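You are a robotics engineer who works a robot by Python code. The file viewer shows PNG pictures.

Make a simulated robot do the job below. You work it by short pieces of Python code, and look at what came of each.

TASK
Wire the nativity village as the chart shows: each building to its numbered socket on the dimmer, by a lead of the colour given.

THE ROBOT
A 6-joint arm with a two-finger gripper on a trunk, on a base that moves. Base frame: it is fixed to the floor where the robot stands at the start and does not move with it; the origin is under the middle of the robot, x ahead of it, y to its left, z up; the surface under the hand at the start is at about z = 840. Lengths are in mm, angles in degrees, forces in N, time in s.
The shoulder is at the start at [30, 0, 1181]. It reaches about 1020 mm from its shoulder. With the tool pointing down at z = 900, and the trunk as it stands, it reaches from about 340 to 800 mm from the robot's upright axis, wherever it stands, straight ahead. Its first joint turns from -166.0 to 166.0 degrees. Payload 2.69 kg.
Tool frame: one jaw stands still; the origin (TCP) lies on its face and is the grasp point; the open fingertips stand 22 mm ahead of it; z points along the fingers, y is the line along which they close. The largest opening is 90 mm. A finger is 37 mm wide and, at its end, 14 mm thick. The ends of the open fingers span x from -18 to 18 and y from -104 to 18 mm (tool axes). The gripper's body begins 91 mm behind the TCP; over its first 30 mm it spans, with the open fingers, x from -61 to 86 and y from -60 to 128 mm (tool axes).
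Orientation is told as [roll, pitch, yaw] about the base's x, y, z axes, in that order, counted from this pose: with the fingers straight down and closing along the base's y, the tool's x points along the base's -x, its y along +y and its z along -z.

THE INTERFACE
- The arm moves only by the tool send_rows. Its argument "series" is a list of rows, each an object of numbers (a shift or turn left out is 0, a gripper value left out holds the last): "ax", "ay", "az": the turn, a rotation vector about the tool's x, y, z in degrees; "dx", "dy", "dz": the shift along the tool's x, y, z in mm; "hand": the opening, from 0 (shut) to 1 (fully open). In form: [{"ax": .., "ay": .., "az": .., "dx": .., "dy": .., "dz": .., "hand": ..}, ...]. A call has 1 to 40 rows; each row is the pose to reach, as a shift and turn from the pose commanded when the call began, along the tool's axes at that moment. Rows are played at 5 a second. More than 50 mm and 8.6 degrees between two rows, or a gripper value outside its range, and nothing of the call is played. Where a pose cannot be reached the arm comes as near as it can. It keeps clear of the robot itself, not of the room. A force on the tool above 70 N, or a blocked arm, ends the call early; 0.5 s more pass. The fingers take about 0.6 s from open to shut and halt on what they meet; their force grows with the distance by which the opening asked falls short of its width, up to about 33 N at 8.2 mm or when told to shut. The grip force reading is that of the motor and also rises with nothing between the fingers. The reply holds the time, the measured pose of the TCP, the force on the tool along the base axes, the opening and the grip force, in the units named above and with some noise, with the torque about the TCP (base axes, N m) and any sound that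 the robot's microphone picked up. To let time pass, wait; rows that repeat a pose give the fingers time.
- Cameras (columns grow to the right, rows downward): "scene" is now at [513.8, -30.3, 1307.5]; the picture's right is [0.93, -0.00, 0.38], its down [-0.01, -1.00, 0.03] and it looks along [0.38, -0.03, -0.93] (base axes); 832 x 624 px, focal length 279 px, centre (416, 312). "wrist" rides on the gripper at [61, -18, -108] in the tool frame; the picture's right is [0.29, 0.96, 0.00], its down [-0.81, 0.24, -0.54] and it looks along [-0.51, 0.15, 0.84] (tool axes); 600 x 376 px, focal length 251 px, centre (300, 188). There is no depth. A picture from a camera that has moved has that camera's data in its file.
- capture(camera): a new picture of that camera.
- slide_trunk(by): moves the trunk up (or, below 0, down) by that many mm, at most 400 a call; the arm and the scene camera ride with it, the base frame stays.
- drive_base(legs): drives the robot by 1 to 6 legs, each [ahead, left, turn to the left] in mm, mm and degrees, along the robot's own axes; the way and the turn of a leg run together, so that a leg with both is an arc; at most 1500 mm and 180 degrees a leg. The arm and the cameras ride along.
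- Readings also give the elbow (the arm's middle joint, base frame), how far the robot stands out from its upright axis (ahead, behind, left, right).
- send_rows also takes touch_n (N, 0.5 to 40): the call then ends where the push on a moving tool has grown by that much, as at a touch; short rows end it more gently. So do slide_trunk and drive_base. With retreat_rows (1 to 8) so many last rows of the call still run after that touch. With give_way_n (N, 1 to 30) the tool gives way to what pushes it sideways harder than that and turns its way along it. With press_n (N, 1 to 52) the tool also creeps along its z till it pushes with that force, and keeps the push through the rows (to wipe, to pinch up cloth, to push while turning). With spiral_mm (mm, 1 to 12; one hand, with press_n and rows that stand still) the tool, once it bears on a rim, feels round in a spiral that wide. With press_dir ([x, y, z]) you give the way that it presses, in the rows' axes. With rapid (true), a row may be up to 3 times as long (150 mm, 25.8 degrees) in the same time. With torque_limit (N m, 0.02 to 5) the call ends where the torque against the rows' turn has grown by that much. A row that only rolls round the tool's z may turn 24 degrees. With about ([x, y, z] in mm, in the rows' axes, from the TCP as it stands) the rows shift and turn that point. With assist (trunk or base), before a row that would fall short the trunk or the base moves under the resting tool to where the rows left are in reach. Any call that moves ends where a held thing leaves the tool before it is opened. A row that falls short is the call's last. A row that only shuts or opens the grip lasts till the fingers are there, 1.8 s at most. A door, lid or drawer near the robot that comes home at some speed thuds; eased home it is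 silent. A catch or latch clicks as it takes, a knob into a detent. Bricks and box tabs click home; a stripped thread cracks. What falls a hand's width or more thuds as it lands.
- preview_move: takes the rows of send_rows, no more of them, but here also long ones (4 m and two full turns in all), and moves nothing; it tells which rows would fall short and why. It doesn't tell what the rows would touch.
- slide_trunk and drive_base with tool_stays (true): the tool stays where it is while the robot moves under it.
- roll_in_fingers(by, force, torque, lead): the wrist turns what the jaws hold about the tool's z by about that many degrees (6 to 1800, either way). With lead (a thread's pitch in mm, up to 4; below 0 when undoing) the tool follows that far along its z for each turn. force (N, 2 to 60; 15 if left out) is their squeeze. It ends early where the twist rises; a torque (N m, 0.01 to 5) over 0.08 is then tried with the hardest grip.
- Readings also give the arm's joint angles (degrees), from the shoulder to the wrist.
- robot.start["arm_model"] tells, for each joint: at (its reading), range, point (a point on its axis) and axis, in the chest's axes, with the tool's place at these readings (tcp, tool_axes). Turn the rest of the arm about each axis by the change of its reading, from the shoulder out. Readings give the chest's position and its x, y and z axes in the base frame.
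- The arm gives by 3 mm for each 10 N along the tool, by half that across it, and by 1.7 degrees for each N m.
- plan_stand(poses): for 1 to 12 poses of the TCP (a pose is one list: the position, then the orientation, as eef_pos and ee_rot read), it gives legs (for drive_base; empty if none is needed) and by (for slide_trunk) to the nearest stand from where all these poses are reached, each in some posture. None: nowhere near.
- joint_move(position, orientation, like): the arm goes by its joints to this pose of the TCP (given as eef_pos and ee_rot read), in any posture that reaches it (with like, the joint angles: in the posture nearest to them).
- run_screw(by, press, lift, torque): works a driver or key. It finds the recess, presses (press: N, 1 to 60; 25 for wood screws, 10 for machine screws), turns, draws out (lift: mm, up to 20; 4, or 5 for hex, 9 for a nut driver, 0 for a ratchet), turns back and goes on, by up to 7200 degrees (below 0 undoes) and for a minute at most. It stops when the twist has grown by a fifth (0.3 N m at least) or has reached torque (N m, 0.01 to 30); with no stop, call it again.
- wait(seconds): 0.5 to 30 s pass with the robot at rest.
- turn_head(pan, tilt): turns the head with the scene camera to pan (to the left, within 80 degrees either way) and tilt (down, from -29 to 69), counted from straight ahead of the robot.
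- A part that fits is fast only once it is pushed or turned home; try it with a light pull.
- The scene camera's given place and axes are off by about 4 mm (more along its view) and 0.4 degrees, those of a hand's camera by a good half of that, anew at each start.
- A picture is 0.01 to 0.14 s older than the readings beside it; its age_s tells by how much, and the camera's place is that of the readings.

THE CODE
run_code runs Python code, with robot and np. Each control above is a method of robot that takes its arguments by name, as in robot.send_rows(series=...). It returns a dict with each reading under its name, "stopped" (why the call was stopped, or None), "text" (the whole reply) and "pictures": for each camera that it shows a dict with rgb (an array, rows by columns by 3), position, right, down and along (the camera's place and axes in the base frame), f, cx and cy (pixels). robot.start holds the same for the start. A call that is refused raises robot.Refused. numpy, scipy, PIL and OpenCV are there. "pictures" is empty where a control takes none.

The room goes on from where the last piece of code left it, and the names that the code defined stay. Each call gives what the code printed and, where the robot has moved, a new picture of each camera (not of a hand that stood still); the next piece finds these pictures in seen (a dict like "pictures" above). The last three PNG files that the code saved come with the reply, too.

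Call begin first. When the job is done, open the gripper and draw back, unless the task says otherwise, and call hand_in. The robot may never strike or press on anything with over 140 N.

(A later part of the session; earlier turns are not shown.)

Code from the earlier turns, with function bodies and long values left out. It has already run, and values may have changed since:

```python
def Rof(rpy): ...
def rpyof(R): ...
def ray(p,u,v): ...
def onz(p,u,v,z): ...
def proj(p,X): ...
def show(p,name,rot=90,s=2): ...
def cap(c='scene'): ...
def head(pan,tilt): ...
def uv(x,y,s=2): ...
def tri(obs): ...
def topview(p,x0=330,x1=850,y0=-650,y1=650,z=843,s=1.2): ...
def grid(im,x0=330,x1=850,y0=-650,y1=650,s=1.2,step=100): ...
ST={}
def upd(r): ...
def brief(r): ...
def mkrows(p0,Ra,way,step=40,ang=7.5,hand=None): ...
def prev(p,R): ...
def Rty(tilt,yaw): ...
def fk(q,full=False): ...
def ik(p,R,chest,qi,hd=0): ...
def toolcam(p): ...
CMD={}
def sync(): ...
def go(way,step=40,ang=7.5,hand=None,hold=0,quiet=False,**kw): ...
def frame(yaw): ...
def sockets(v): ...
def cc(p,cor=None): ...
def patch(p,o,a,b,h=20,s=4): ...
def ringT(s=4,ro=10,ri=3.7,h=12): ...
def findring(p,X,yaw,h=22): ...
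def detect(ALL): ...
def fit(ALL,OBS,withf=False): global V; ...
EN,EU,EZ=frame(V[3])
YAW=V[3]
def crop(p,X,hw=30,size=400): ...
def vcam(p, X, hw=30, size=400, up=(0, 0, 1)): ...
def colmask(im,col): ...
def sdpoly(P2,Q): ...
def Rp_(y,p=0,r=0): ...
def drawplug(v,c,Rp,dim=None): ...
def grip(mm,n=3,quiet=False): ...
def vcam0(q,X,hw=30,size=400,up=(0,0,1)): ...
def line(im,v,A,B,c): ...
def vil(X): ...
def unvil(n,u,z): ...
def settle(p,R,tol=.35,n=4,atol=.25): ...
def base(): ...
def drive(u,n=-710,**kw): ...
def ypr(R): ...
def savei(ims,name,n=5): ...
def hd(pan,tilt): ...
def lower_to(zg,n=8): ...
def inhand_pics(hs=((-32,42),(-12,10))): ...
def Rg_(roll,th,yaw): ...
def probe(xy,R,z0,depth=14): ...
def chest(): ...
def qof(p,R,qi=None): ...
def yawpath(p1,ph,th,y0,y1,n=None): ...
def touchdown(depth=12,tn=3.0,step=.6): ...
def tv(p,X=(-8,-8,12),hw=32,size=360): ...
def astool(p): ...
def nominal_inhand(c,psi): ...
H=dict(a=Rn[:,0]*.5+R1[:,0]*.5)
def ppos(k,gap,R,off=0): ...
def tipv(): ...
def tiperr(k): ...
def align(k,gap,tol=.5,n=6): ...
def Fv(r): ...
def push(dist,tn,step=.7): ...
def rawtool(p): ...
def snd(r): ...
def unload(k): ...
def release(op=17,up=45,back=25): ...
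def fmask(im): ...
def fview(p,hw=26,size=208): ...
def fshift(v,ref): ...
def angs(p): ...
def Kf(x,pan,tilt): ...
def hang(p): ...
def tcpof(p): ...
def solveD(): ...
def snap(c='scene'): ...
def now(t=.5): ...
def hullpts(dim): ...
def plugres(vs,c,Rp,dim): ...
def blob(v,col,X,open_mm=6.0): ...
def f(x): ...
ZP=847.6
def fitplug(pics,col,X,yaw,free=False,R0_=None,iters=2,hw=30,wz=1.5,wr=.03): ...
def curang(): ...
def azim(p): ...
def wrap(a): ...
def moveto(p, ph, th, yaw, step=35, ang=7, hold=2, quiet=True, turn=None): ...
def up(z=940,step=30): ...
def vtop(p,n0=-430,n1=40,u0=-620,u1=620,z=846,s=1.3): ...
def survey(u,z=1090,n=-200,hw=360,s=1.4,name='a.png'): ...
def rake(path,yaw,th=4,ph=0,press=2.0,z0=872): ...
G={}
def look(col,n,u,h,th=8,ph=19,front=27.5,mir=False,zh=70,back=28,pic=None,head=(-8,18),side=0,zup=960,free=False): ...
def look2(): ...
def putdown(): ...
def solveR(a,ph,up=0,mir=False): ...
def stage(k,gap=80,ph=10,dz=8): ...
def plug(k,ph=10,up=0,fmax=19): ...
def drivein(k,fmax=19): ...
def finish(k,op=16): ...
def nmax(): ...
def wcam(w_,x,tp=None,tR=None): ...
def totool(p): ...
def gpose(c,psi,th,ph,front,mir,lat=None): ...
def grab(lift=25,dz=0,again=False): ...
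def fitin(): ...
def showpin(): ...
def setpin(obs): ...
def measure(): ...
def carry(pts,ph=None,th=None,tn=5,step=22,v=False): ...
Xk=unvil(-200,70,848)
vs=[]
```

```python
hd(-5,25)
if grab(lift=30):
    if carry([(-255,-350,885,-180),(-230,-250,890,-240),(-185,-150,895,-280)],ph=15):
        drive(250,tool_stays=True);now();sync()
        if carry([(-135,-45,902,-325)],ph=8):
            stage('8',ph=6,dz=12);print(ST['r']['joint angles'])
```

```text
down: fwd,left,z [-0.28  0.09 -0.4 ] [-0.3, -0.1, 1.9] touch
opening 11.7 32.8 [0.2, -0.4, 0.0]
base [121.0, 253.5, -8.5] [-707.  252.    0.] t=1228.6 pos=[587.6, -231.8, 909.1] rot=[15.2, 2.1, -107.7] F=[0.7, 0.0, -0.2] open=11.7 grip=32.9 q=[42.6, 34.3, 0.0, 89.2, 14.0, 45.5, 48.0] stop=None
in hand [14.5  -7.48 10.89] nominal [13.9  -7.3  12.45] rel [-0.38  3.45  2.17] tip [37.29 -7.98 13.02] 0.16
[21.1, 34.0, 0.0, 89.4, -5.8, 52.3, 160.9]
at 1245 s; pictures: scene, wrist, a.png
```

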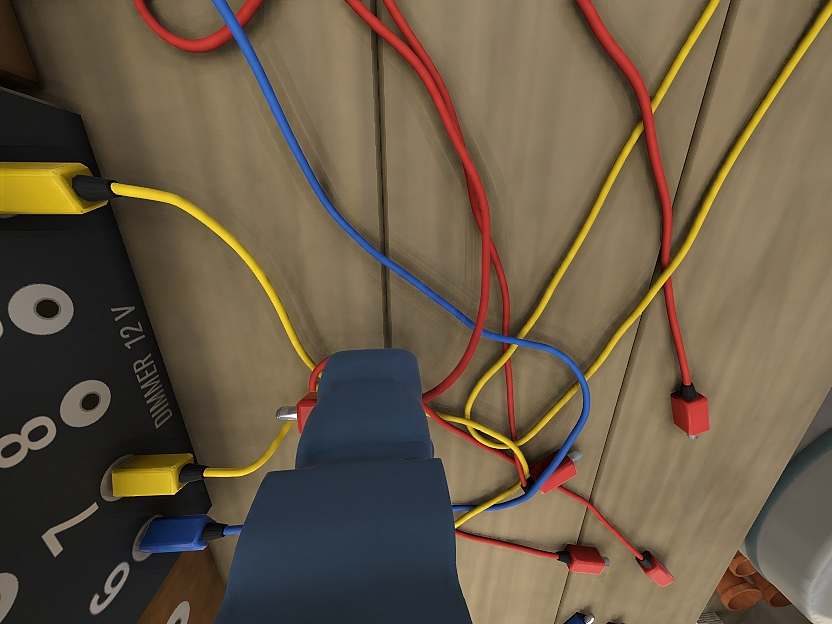

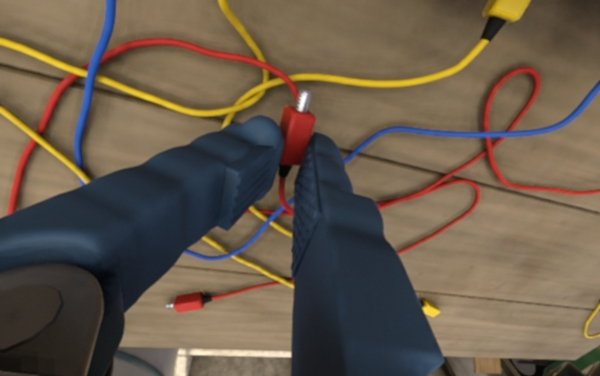

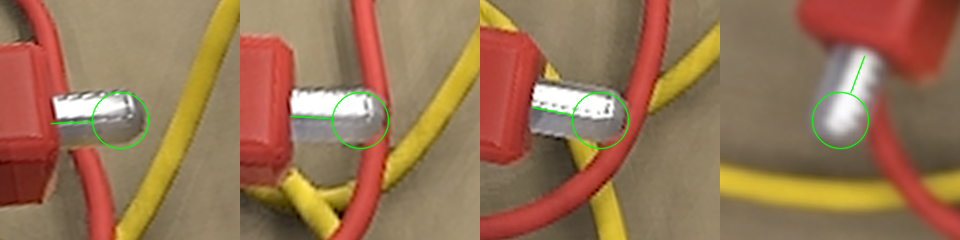

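```python
hd(-15,22)
if plug('8',ph=3,up=-1):
    finish('8',op=15);savei(G['ims'][-1:],'a.png');survey(20,z=1080,n=-190,hw=380,s=1.4,name='b.png')
```

```text
lean,yaw [ -3.04 172.09]
ring (array([-0.  ,  0.32, -0.03]), 0.84) hand ahead of plug face 53.6
aligned [-4.25 -0.01  0.08]
-3.1/-0 -3.0/1 -1.2/-1 0.6/-1 1.5/-2 2.1/-4 3.1/-6 4.5/-8 4.8/-9 7.3/-8 8.1/-7['heard: snap'] 9.6/-9 9.8/-13
end [ 9.82 -0.06  0.57] [-13.31   0.03   0.8 ] SNAP 11.1
unloaded [ 9.26 -0.42  0.46] [-0.16 -0.32 -0.8 ]
([], array([ 0.58,  0.17, -0.7 ]))
at 1288 s; pictures: scene, wrist, a.png, b.png
```

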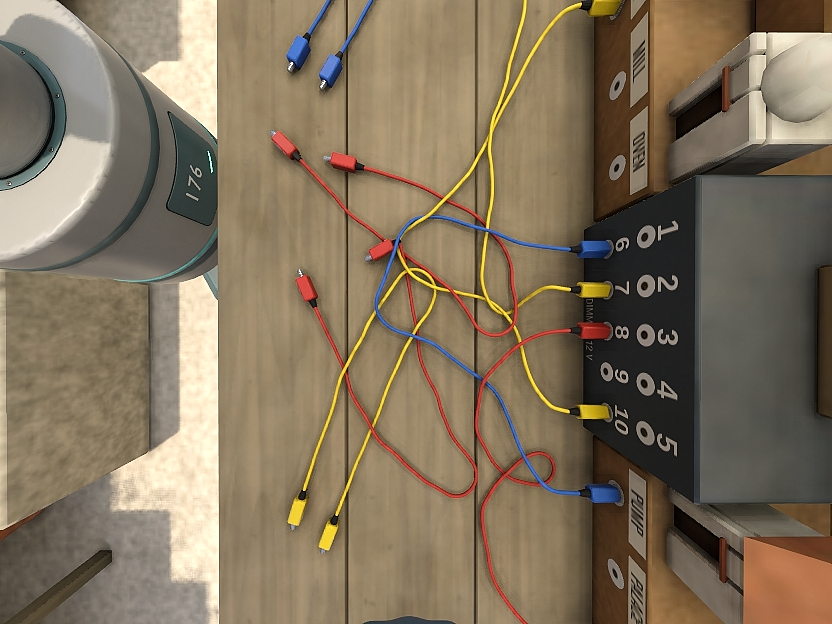

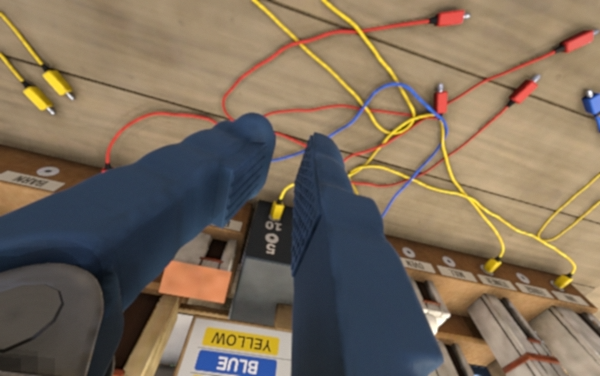

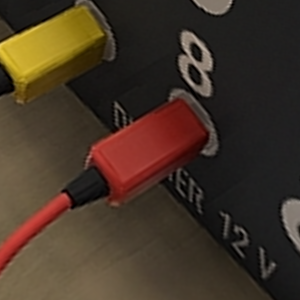

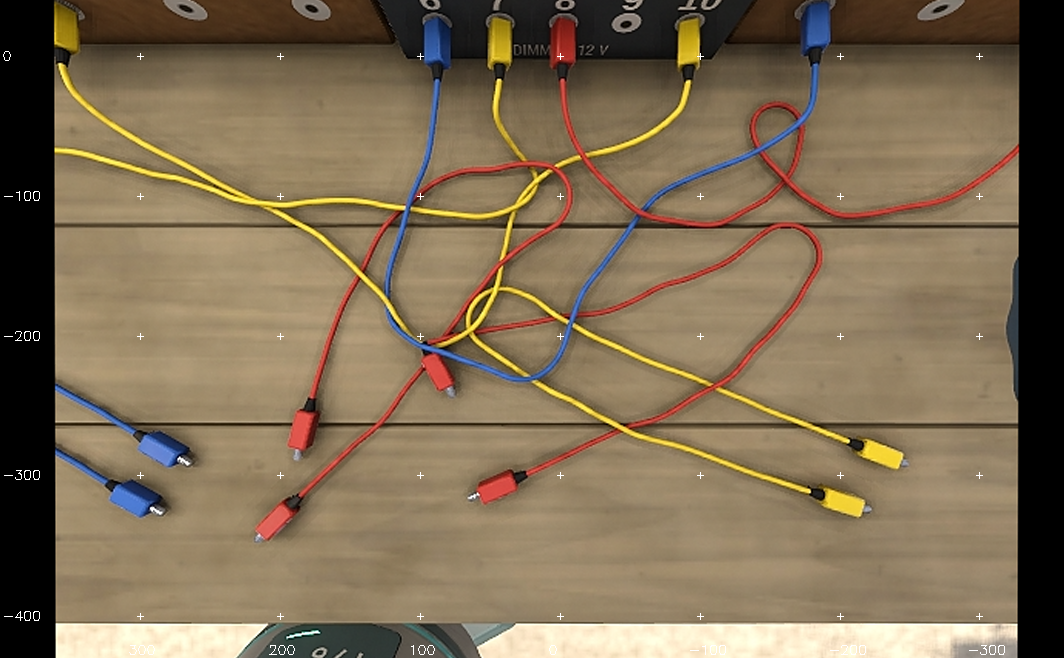

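```python
moveto(unvil(-230,0,1030),0,0,YAW);drive(70);now();sync();pk=[]
for (n,u) in ((-215,50),(-290,110)):
    moveto(unvil(n,u-115,935),0,0,YAW);now();pk.append(ST['pic'])
X,Rb,e,ims=fitplug(pk,'R',unvil(-226,87,852),YAW-155,free=True,iters=3);print(vil(X),ypr(Rb)-[YAW,0,0],e,vil(X+Rb[:,0]*23))
savei(ims,'a.png')
```

```text
base [90.1, 67.9, -8.5] [-714.   64.    0.] t=1290.6 pos=[536.6, -231.1, 1032.0] rot=[-0.2, 0.2, -7.5] F=[-0.2, 0.1, 0.9] open=15.0 grip=0.1 q=[27.1, 15.7, 0.0, 97.4, -0.3, 66.9, -28.1] stop=None
[-223.66   86.31  850.81] [-153.73   12.24   -8.69] 0.17412507735016913 [-243.82   76.36  845.94]
at 1295 s; pictures: scene, wrist, a.png
```

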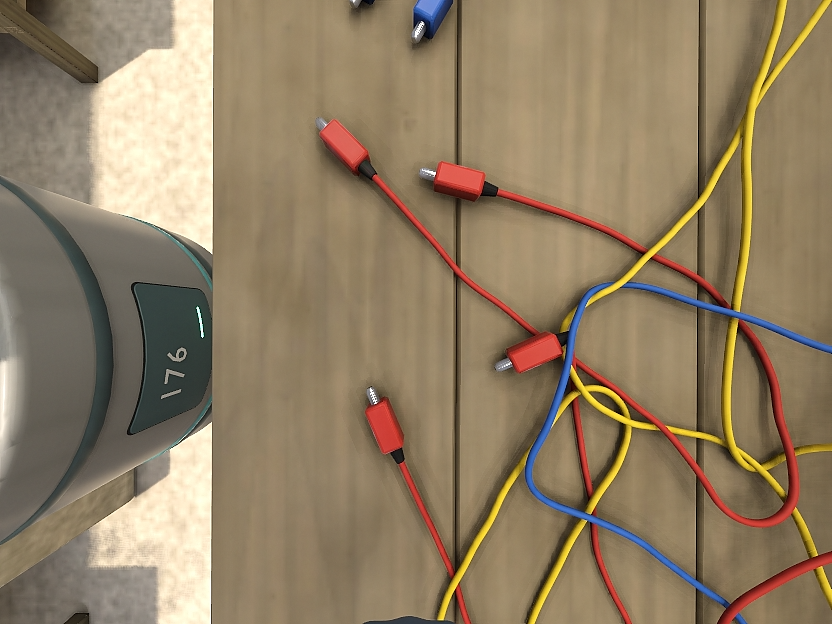

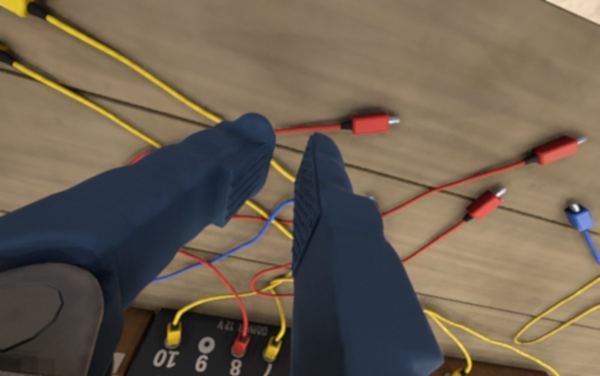

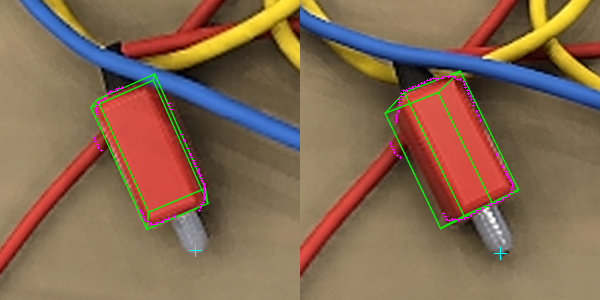

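```python
def slide(path,h,z0=884,press=2.5,oy=4):
    up(930);hd(10,20);R=Rg_(0,0,YAW+h);off=R@[0,oy,22];off[2]=0
    pts=[np.r_[unvil(*q,0)[:2],0]-off for q in path]
    moveto(pts[0]+[0,0,925],0,0,YAW+h);go([(pts[0]+[0,0,z0+4],R)],step=12,hold=1,quiet=True,touch_n=4)
    settle(pts[0]+[0,0,z0],R,tol=1,n=2)
    print('down',touchdown(16,2.5)[1:]);d0=CMD['p']-pts[0]
    r=go([(q+d0,CMD['R']) for q in pts[1:]],step=5,press_n=press,quiet=True);print(brief(r));now();sync()
    go([(CMD['p']+[0,0,15],CMD['R']),(CMD['p']+[0,0,70],CMD['R'])],step=15,quiet=True)
grip(25,2,quiet=True)
slide([(-226.5,85),(-270,80),(-322,100)],-70)
survey(70,z=980,n=-250,name=None)
```

```text
down ([574.6, 26.8, 875.4], [0.2, -0.5, -0.2])
t=1314.0 pos=[482.6, 56.0, 862.0] rot=[0.2, 0.1, -77.3] F=[0.1, 0.1, -1.1] open=25.5 grip=0.1 q=[-6.7, 11.0, 0.0, 135.6, 0.3, 33.0, 75.2] stop=None err [  2.69   2.2  -14.12]
t=1314.0 pos=[482.6, 56.0, 862.0] rot=[0.2, 0.1, -77.3] F=[0.1, 0.1, -1.1] open=25.5 grip=0.1 q=[-6.7, 11.0, 0.0, 135.6, 0.3, 33.0, 75.2] stop=None
at 1321 s; pictures: scene, wrist
```

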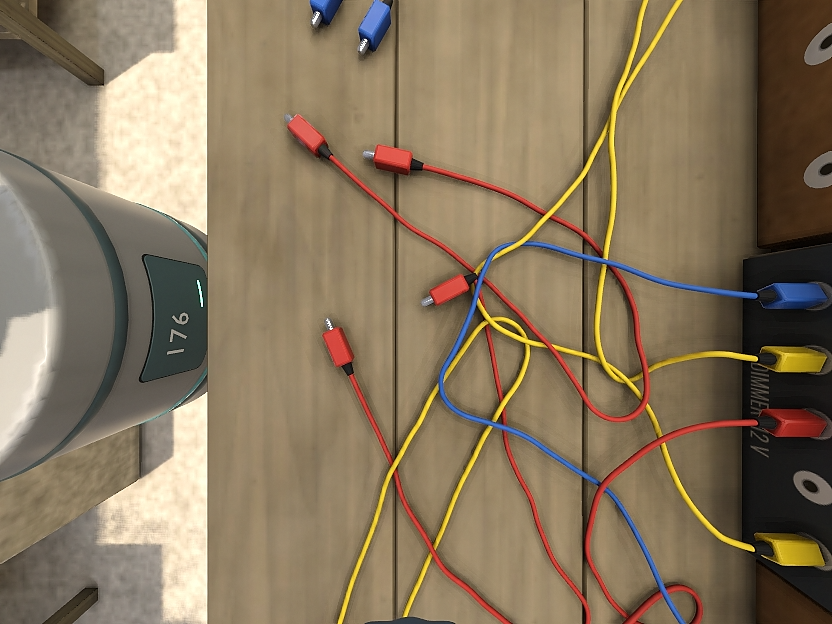

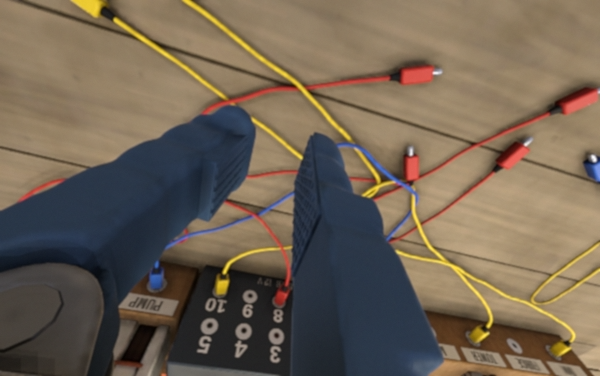

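```python
print(vil(onz(cc(ST['sv']),449,291,849)))
n_,u_,_=vil(onz(cc(ST['sv']),449,291,849))
look('R',n_,u_,-155,th=0,ph=20,front=-1,mir=True,zup=980,back=-20,head=(-8,15),free=True,side=0);look2()
```

```text
[-225.06   85.38  849.  ]
coarse [-224.59   86.09  848.36] -153.6 0.13
nmax up -164.1 [6.6, 13.8, 0.0, 111.0, 17.7, 68.0, -43.1]
fine [-224.83   85.88  850.56] -154.4 [-0.61  1.24] 0.15 nmax -162.1
at 1328 s; pictures: scene, wrist, a.png
```

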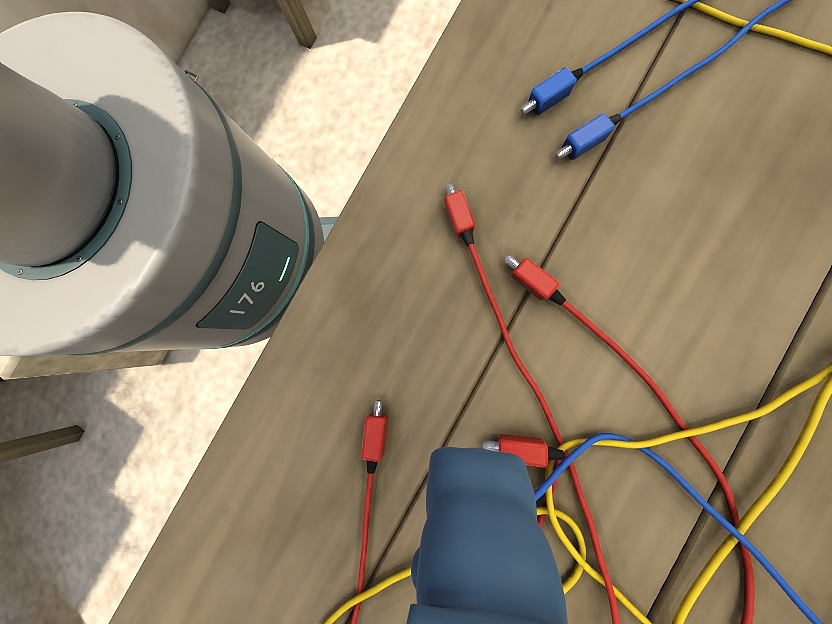

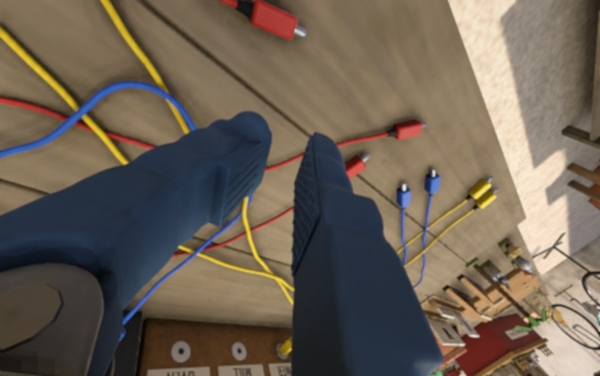

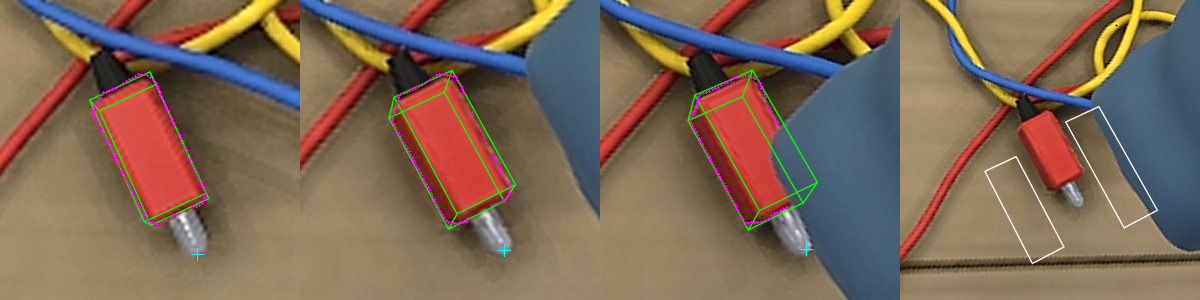

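```python
G['g'],G['a']=gpose(G['X'],G['psi'],0,20,-3,True);hd(0,25)
if grab(lift=4,dz=.5):
    ims=G['ims']
    if carry([(-260,85,853,-170),(-295,105,853,-195),(-340,130,853,-205)],tn=4,v=True,step=12):
        putdown();survey(70,z=1010,n=-230,name=None)
```

```text
down: fwd,left,z [-0.07  0.18  3.33] [-0.9, -1.0, 0.7] touch
down: fwd,left,z [-0.6  -0.31  3.29] [0.2, 0.2, 2.1] touch
down: fwd,left,z [0.21 0.84 2.98] [-1.0, -0.3, 2.9] touch
too high
at 1346 s; pictures: scene, wrist, a.png
```

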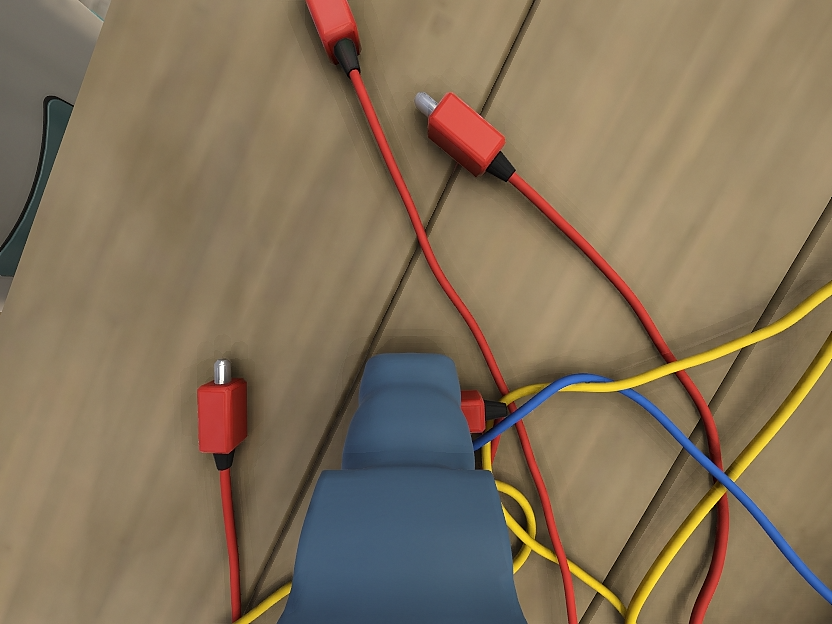

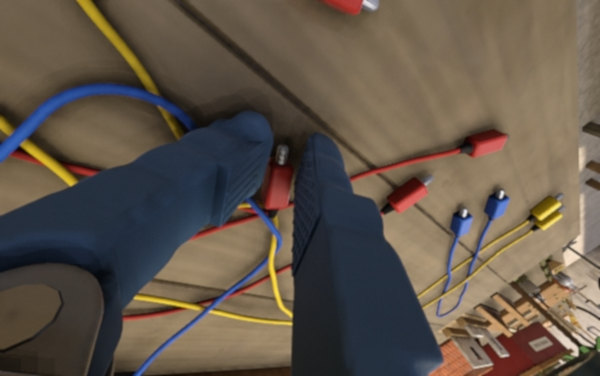

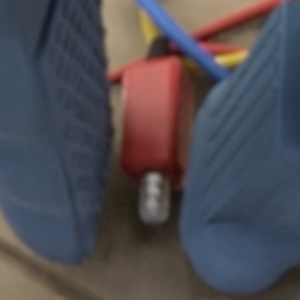

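```python
def closehere(lift=4):
    r=grip(0,4,quiet=True);now();G['zdown']=min(ST['p'][2],G['g'][2]+3.5)
    Xc=np.r_[G['X'][:2],ZP+1]
    G['cn']=ST['R'].T@(Xc-ST['p']);G['Rn']=ST['R'].T@Rp_(G['psi']);G['cn']+=(-7.3-G['cn'][1])*G['Rn'][:,1]/G['Rn'][1,1]
    go([(CMD['p']+EZ*lift,CMD['R'])],step=8,hold=2,quiet=True);r=now();print('opening',r['opening'],r['force']);return 8.5<r['opening']<13.5
if closehere():
    if carry([(-260,85,854,-170),(-295,105,854,-195),(-340,130,854,-205)],tn=4,v=True,step=12):
        putdown();survey(70,z=1010,n=-230,name=None)
```

```text
opening 10.5 [0.3, -0.6, -0.3]
(-260, 85) pull 0.5111830981292685 -0.13708333300209286 -0.22 10.5
(-295, 105) pull 0.1438123036214598 0.058463846324793414 -0.42 10.5
(-340, 130) pull 0.5706171717154055 -0.04894939574204719 0.09 10.1
put 0.05908255737551826 [0.4, 0.4, 0.3]
at 1371 s; pictures: scene, wrist
```

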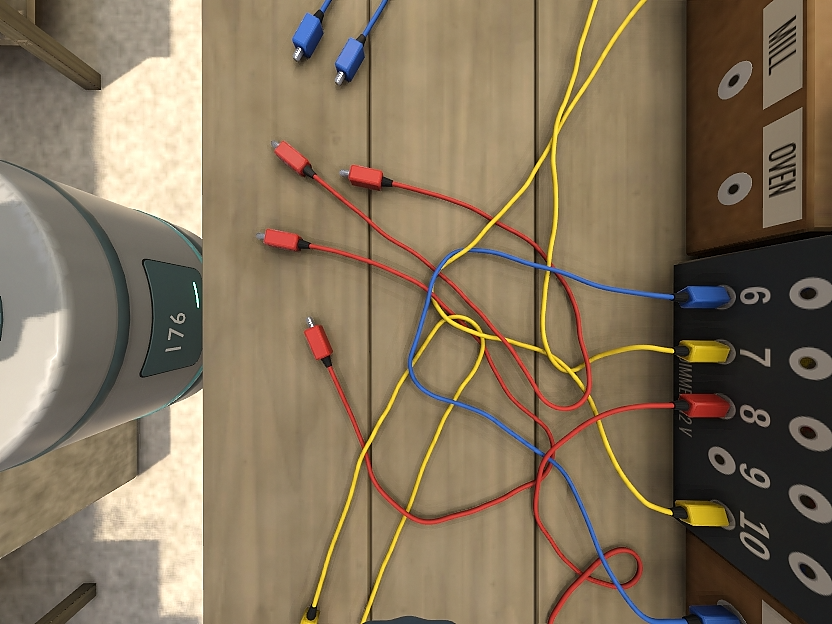

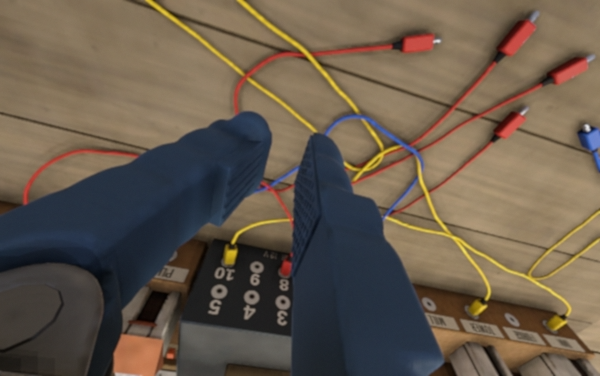

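```python
def px(u,v,z=850): return vil(onz(cc(ST['sv']),u,v,z))[:2]
print(px(365,177),px(291,158),px(280,239),px(317,342))
look('R',*px(365,177),172,th=7,zup=980);look2();ims=G['ims'][2:]
hd(10,25)
if grab(lift=35):
    ims+=G['ims'][1:]
    if carry([(-230,200,900,110),(-160,170,910,40),(-110,70,915,-30),(-105,-20,910,-20)],ph=8,tn=4,v=True): stage('9',ph=4,dz=20);ims+=G['ims']
savei(ims[:3],'b.png');savei(ims[3:] or ims,'a.png')
```

```text
[-267.35  182.28] [-328.75  197.8 ] [-338.    130.45] [-307.51   44.68]
coarse [-266.55  182.64  847.71] 169.0 0.14
nmax up -121.9 [-21.0, 19.4, 0.0, 97.8, -13.3, 78.5, -146.0]
fine [-266.39  181.83  849.17] 168.3 [ 0.15 -6.02] 0.14 nmax -121.9
down: fwd,left,z [-2.35  0.86 -0.25] [1.1, -1.1, 1.4] touch
opening 10.6 33.3 [0.8, 0.1, 0.7]
(-230, 200) pull 0.0034740320778253505 0.21210358578091565 -0.39 10.6
(-160, 170) pull 0.09304765517737686 -0.018496860976716406 0.06 10.6
(-110, 70) pull 0.07060730354467273 0.07946451211799167 -0.29 10.6
(-105, -20) pull 0.019373196522427447 0.40561641886948246 -0.19 10.6
in hand [-15.81  -7.9   14.06] nominal [-14.62  -7.3   15.14] rel [  0.74   0.58 -12.14] tip [-38.51  -8.45  17.02] 0.12
at 1427 s; pictures: scene, wrist, b.png, a.png
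```

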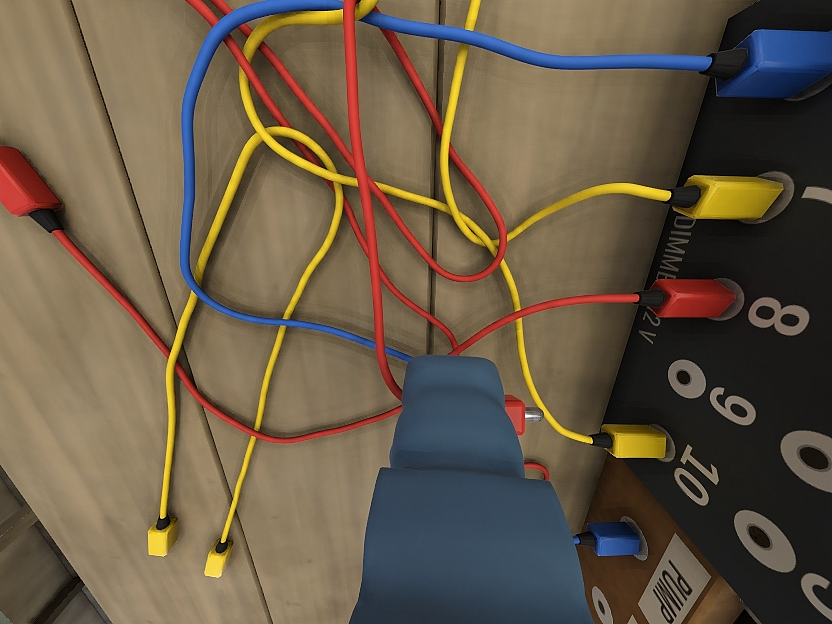

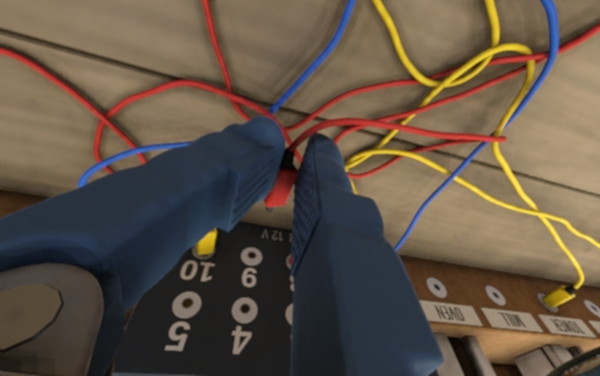

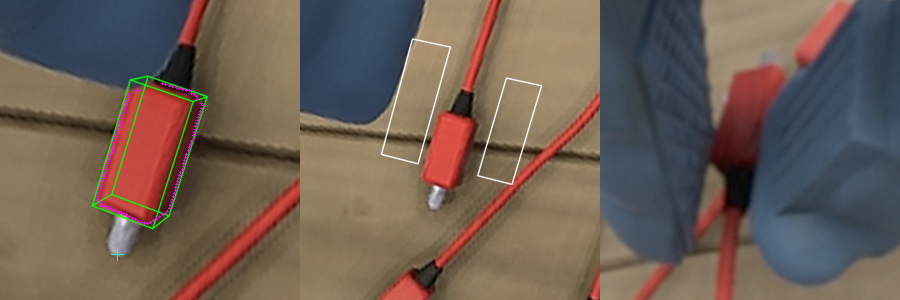

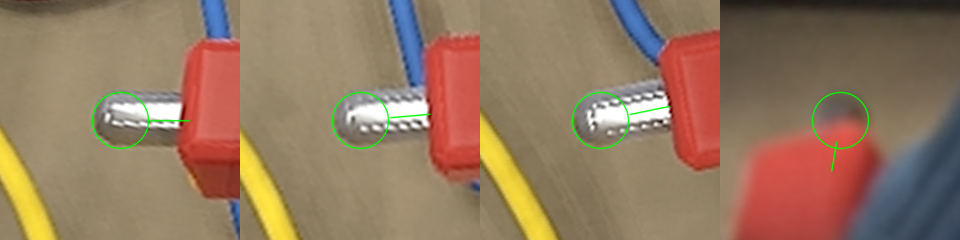

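```python
hd(12,22)
if plug('9',ph=3):
    finish('9',op=15);savei(G['ims'][-1:],'b.png');survey(150,z=1030,n=-230,name=None)
```

```text
lean,yaw [ 7.19 -5.98]
ring (array([ 0.  , -0.23, -0.06]), 0.83) hand ahead of plug face 1.1
aligned [-3.68 -0.17  0.34]
-1.3/-0 -1.3/-0 0.6/-1 1.5/-2 2.9/-3 3.0/-3 4.5/-6 5.8/-11 7.4/-8 9.0/-8['heard: snap'] 9.5/-9 9.8/-10 9.9/-17
end [ 9.91  0.16 -0.09] [-16.87  -0.52   3.2 ] SNAP 10.6
unloaded [ 9.98  0.59 -0.08] [-3.83  0.02 -1.1 ]
([], array([-0.42,  0.15,  0.3 ]))
at 1466 s; pictures: scene, wrist, a.png, b.png
```

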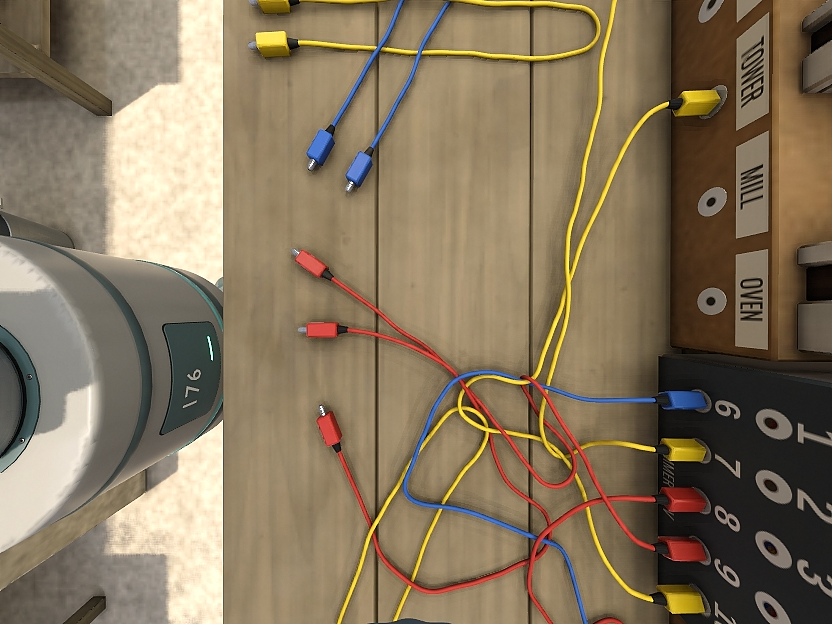

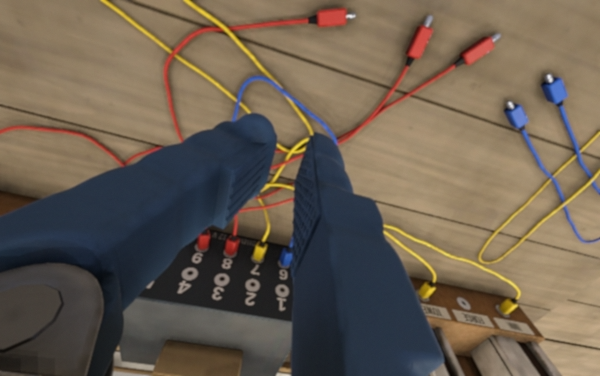

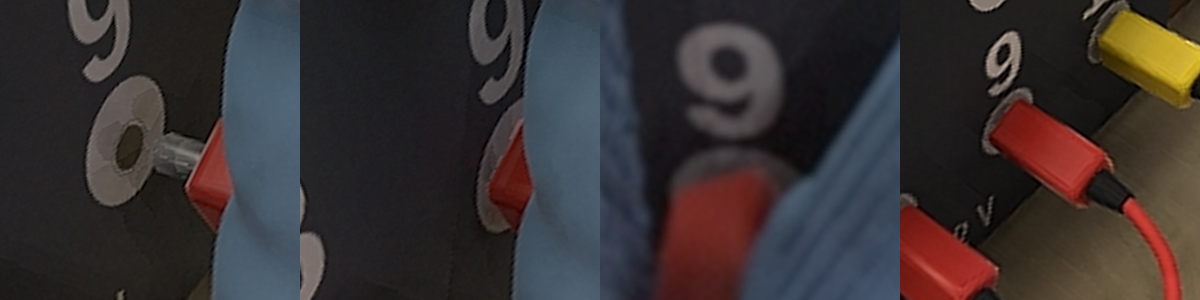

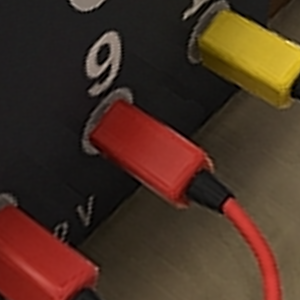

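```python
print(px(312,264),px(321,329),px(329,427))
look('R',*px(312,264),143,th=9,zup=980);look2();ims=G['ims'][2:]
hd(10,25)
if grab(lift=35):
    ims+=G['ims'][1:]
    if carry([(-270,220,895,100),(-190,210,900,40),(-130,175,905,5)],ph=10,tn=4): stage('OVEN',ph=10,dz=18);ims+=G['ims']
savei(ims[:3],'b.png');savei(ims[3:] or ims,'a.png')
```

```text
[-322.33  194.51] [-314.13  135.58] [-306.79   46.59]
coarse [-323.17  194.74  847.59] 143.5 0.13
nmax up -159.9 [-18.5, 13.4, 0.0, 103.5, -4.3, 83.8, -126.5]
fine [-322.89  194.6   848.27] 144.2 [ 1.67 -2.17] 0.12 nmax -159.9
down: fwd,left,z [-1.57  0.41 -0.56] [0.4, -0.3, 1.0] touch
opening 10.9 33.0 [-0.4, -0.6, -1.2]
in hand [-13.41  -8.09  15.05] nominal [-12.69  -7.3   15.86] rel [  0.48   0.52 -10.47] tip [-35.98  -9.21  18.76] 0.07
at 1516 s; pictures: scene, wrist, b.png, a.png
```

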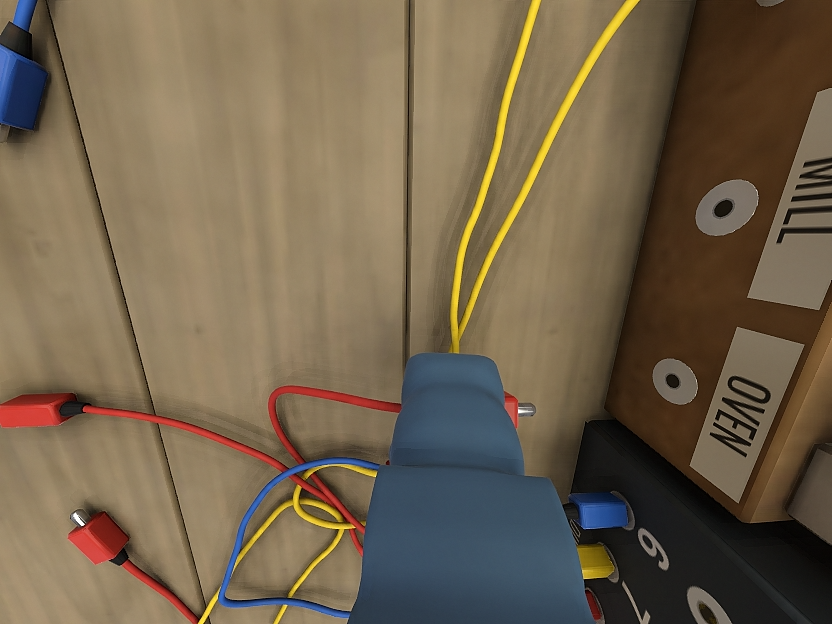

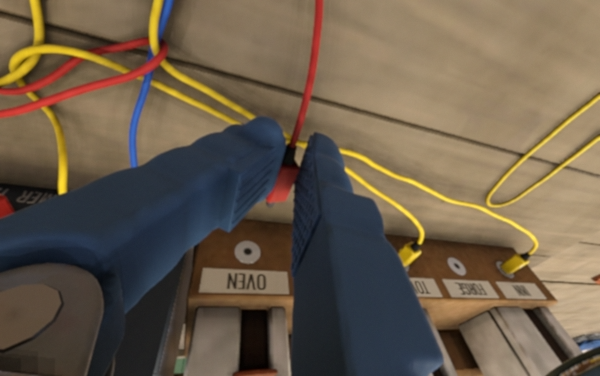

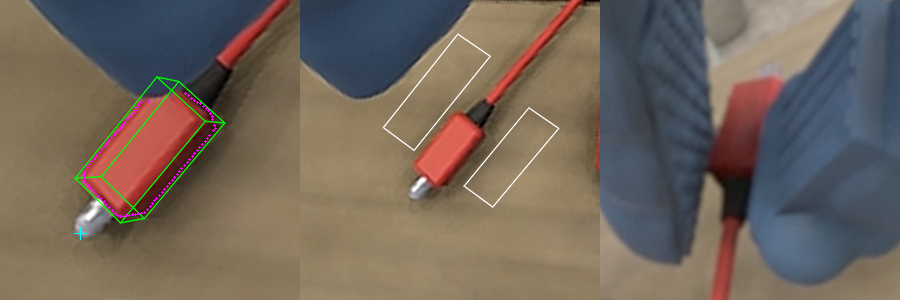

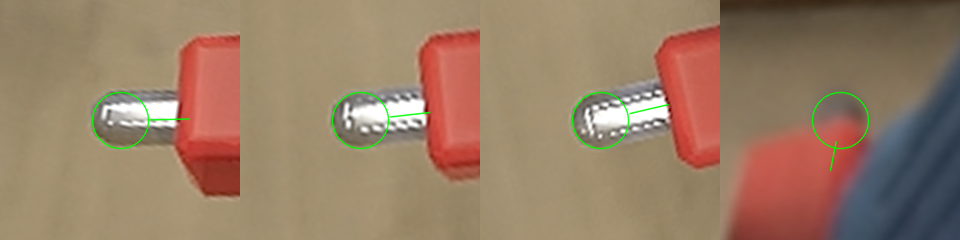

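```python
hd(15,24)
if plug('OVEN',ph=2,up=.5):
    finish('OVEN',op=15);savei(G['ims'][-1:],'a.png');up(1000);moveto(unvil(-220,100,1050),0,0,YAW);drive(180);now();sync();survey(200,z=1100,n=-200,hw=400,s=1.3,name='b.png')
```

```text
lean,yaw [ 9.66 -4.6 ]
ring (array([ 0.  , -0.16, -0.17]), 0.79) hand ahead of plug face -0.1
aligned [-3.08  0.45 -0.09]
-0.5/1 -0.6/0 0.3/0 2.2/-2 3.2/-4 4.3/-7 5.2/-10 5.9/-12 7.7/-7 9.7/-9['heard: snap'] 9.9/-14
end [ 9.93 -0.03 -0.02] [-13.6   0.7   2.4] SNAP 10.0
unloaded [ 9.63  0.45 -0.17] [-4.47  1.05 -0.5 ]
([], array([-1.29, -0.16,  0.4 ]))
base [112.9, 188.7, -8.9] [-707.  186.    0.] t=1552.3 pos=[606.1, 160.3, 1049.1] rot=[-0.1, -0.2, -7.3] F=[0.1, 0.0, 0.4] open=15.3 grip=0.1 q=[-5.8, 8.5, 0.0, 104.1, -0.1, 67.1, 4.6] stop=None
at 1557 s; pictures: scene, wrist, a.png, b.png
```

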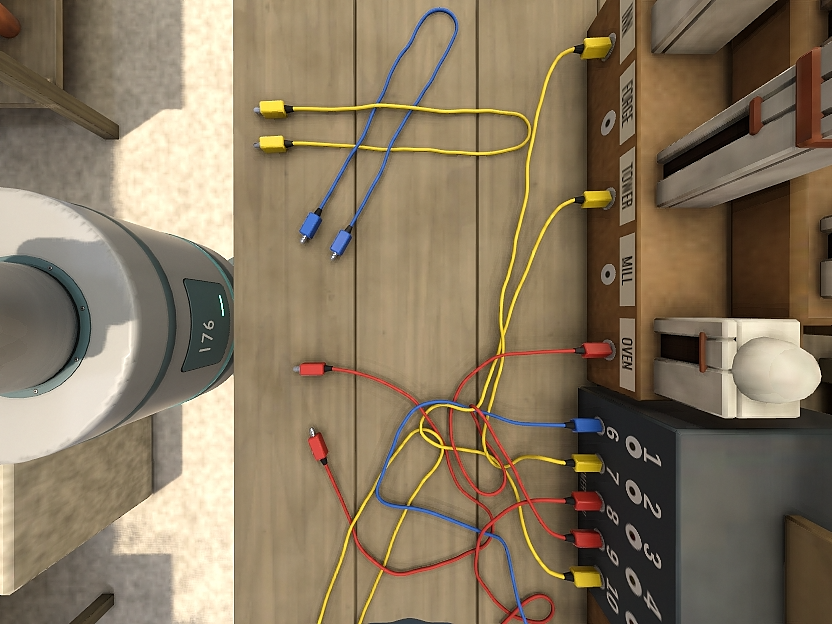

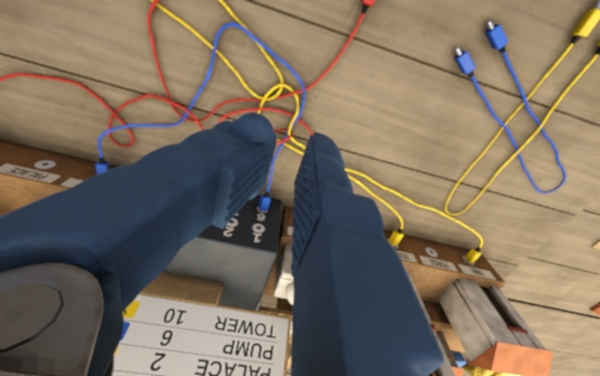

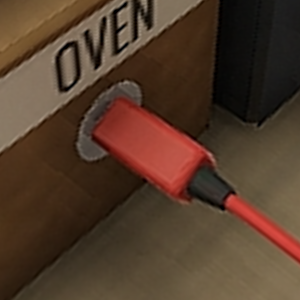

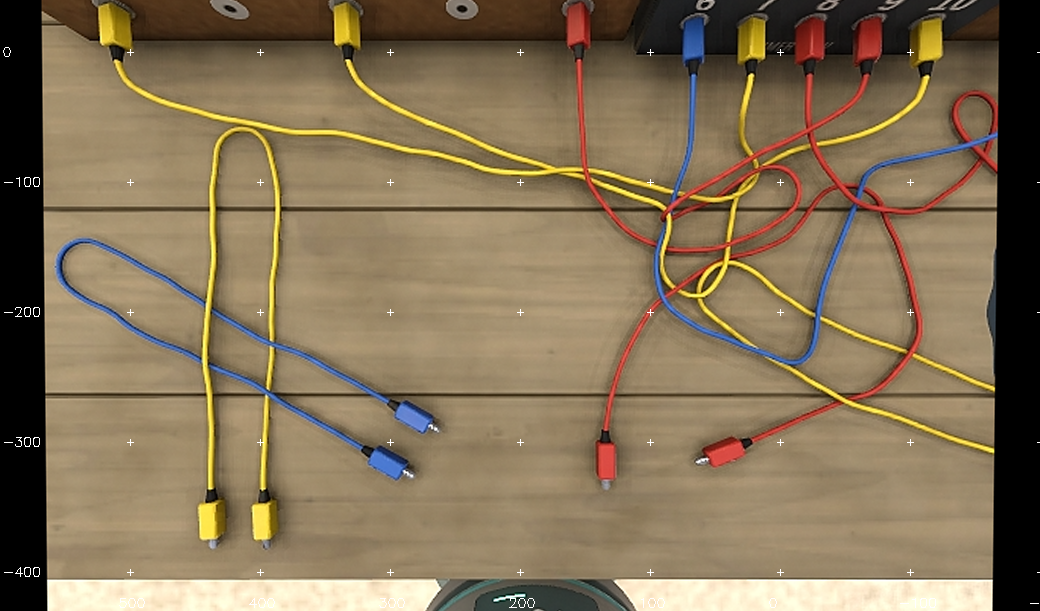

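```python
drive(-20);now();sync()
look('R',-314,134,180,th=6,zup=1000);look2();ims=G['ims'][2:]
hd(10,25)
if grab(lift=35):
    ims+=G['ims'][1:]
    if carry([(-280,170,900,110),(-200,140,925,30),(-140,50,940,-15)],ph=8,tn=4): stage('3',ph=8,dz=10);ims+=G['ims']
savei(ims[:3],'b.png');savei(ims[3:] or ims,'a.png')
```

```text
base [85.4, -20.5, -7.1] [-708.  -25.    0.] t=1558.9 pos=[581.7, -168.2, 1099.8] rot=[0.0, -0.2, -5.9] F=[-0.7, -0.7, -0.1] open=15.3 grip=0.1 q=[10.1, 10.4, 0.0, 93.9, 0.0, 75.4, -11.4] stop=None
coarse [-312.9   134.49  847.63] 179.8 0.1
nmax up -171.2 [-28.1, 11.1, 0.0, 95.3, -14.0, 87.9, -150.3]
fine [-312.68  134.6   848.14] -179.6 [2.58 0.15] 0.12 nmax -170.2
down: fwd,left,z [ 0.31  1.31 -0.39] [0.2, 0.0, 0.8] touch
opening 11.5 32.7 [0.1, 1.0, 0.1]
in hand [-14.01  -6.14  10.36] nominal [-13.02  -7.3   14.15] rel [ 6.64 11.32 21.3 ] tip [-35.71  -5.88  17.68] 0.44
at 1619 s; pictures: scene, wrist, b.png, a.png
```

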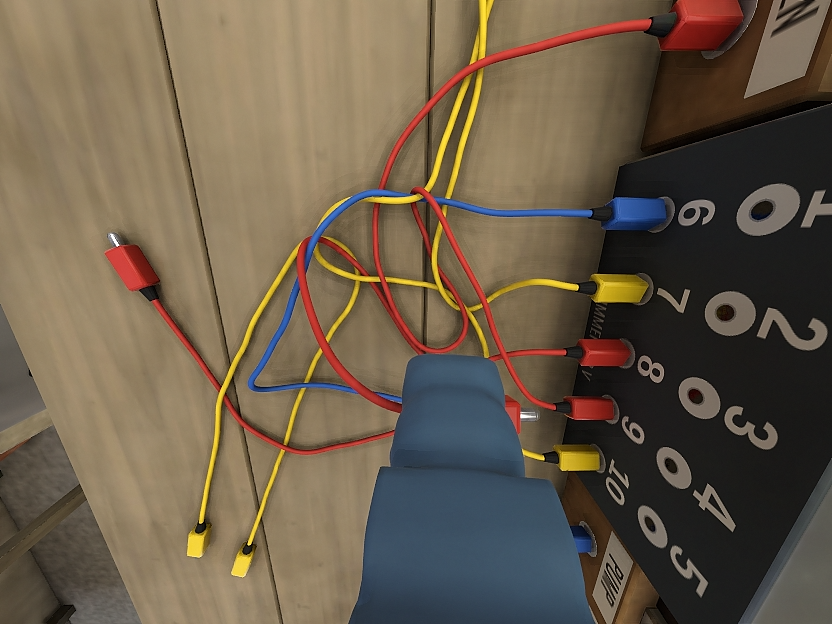

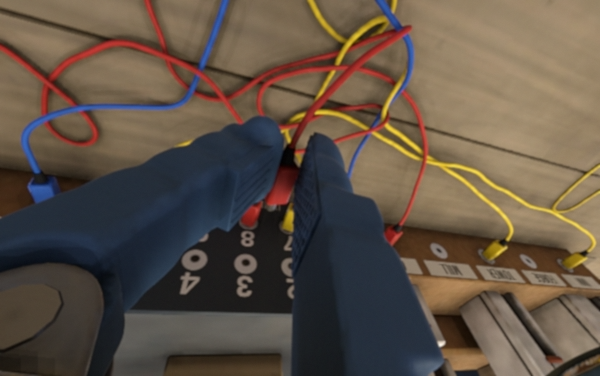

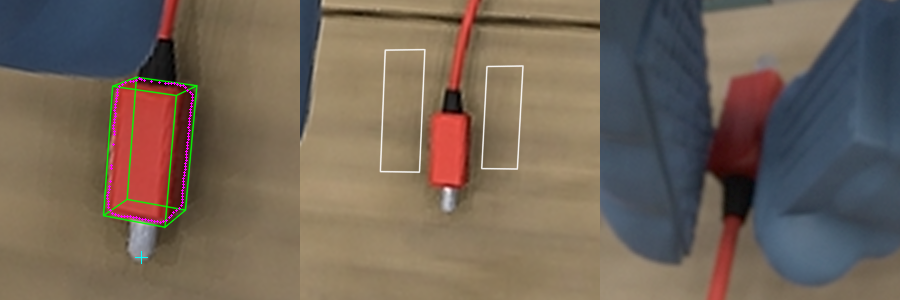

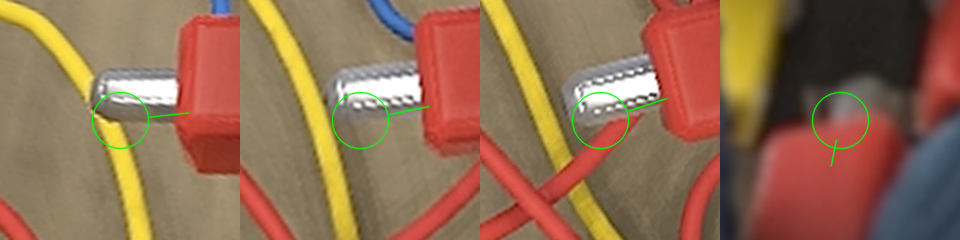

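```python
def setpin(obs,nom=False):
    b,e=tri([(H['vv'][i],q) for i,q in obs.items()])
    if nom: a=G['Rn'][:,0]+[0,.01,0];H['a']=a/np.linalg.norm(a)
    H['tip']=b+H['a']*3.1;print('tip',H['tip'],'axis',H['a'],'resid',np.abs(e).max());showpin()
setpin({0:(119,96),1:(113,93),2:(111,97),3:(124,116)},nom=True)
```

```text
tip [-35.97  -7.21  15.28] axis [-0.99 -0.02  0.1 ] resid 9.0
at 1619 s; pictures: a.png
```

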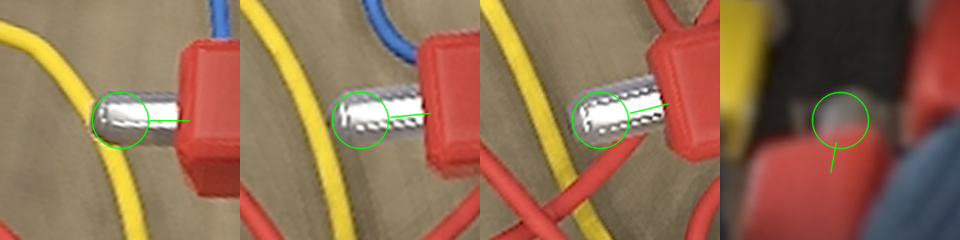

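```python
hd(10,22)
if plug('3',ph=8):
    finish('3');savei(G['ims'][-1:],'a.png');survey(40,z=1040,n=-220,name=None)
```

```text
lean,yaw [ 5.91 -6.62]
ring (array([-0.  , -0.24, -0.06]), 0.83) hand ahead of plug face 9.6
aligned [-4.32  0.51  0.57]
-3.0/0 -1.9/0 -0.9/-0 1.3/-3 2.4/-4 3.0/-5 3.9/-7 4.6/-9 6.5/-7 7.8/-9['heard: snap'] 9.2/-7 9.5/-13
end [9.49 0.84 0.43] [-12.61  -0.68   2.2 ] SNAP 11.4
unloaded [9.4  0.67 0.45] [-2.33  2.53  0.6 ]
([], array([-0.4 , -0.05,  0.5 ]))
at 1655 s; pictures: scene, wrist, a.png
```

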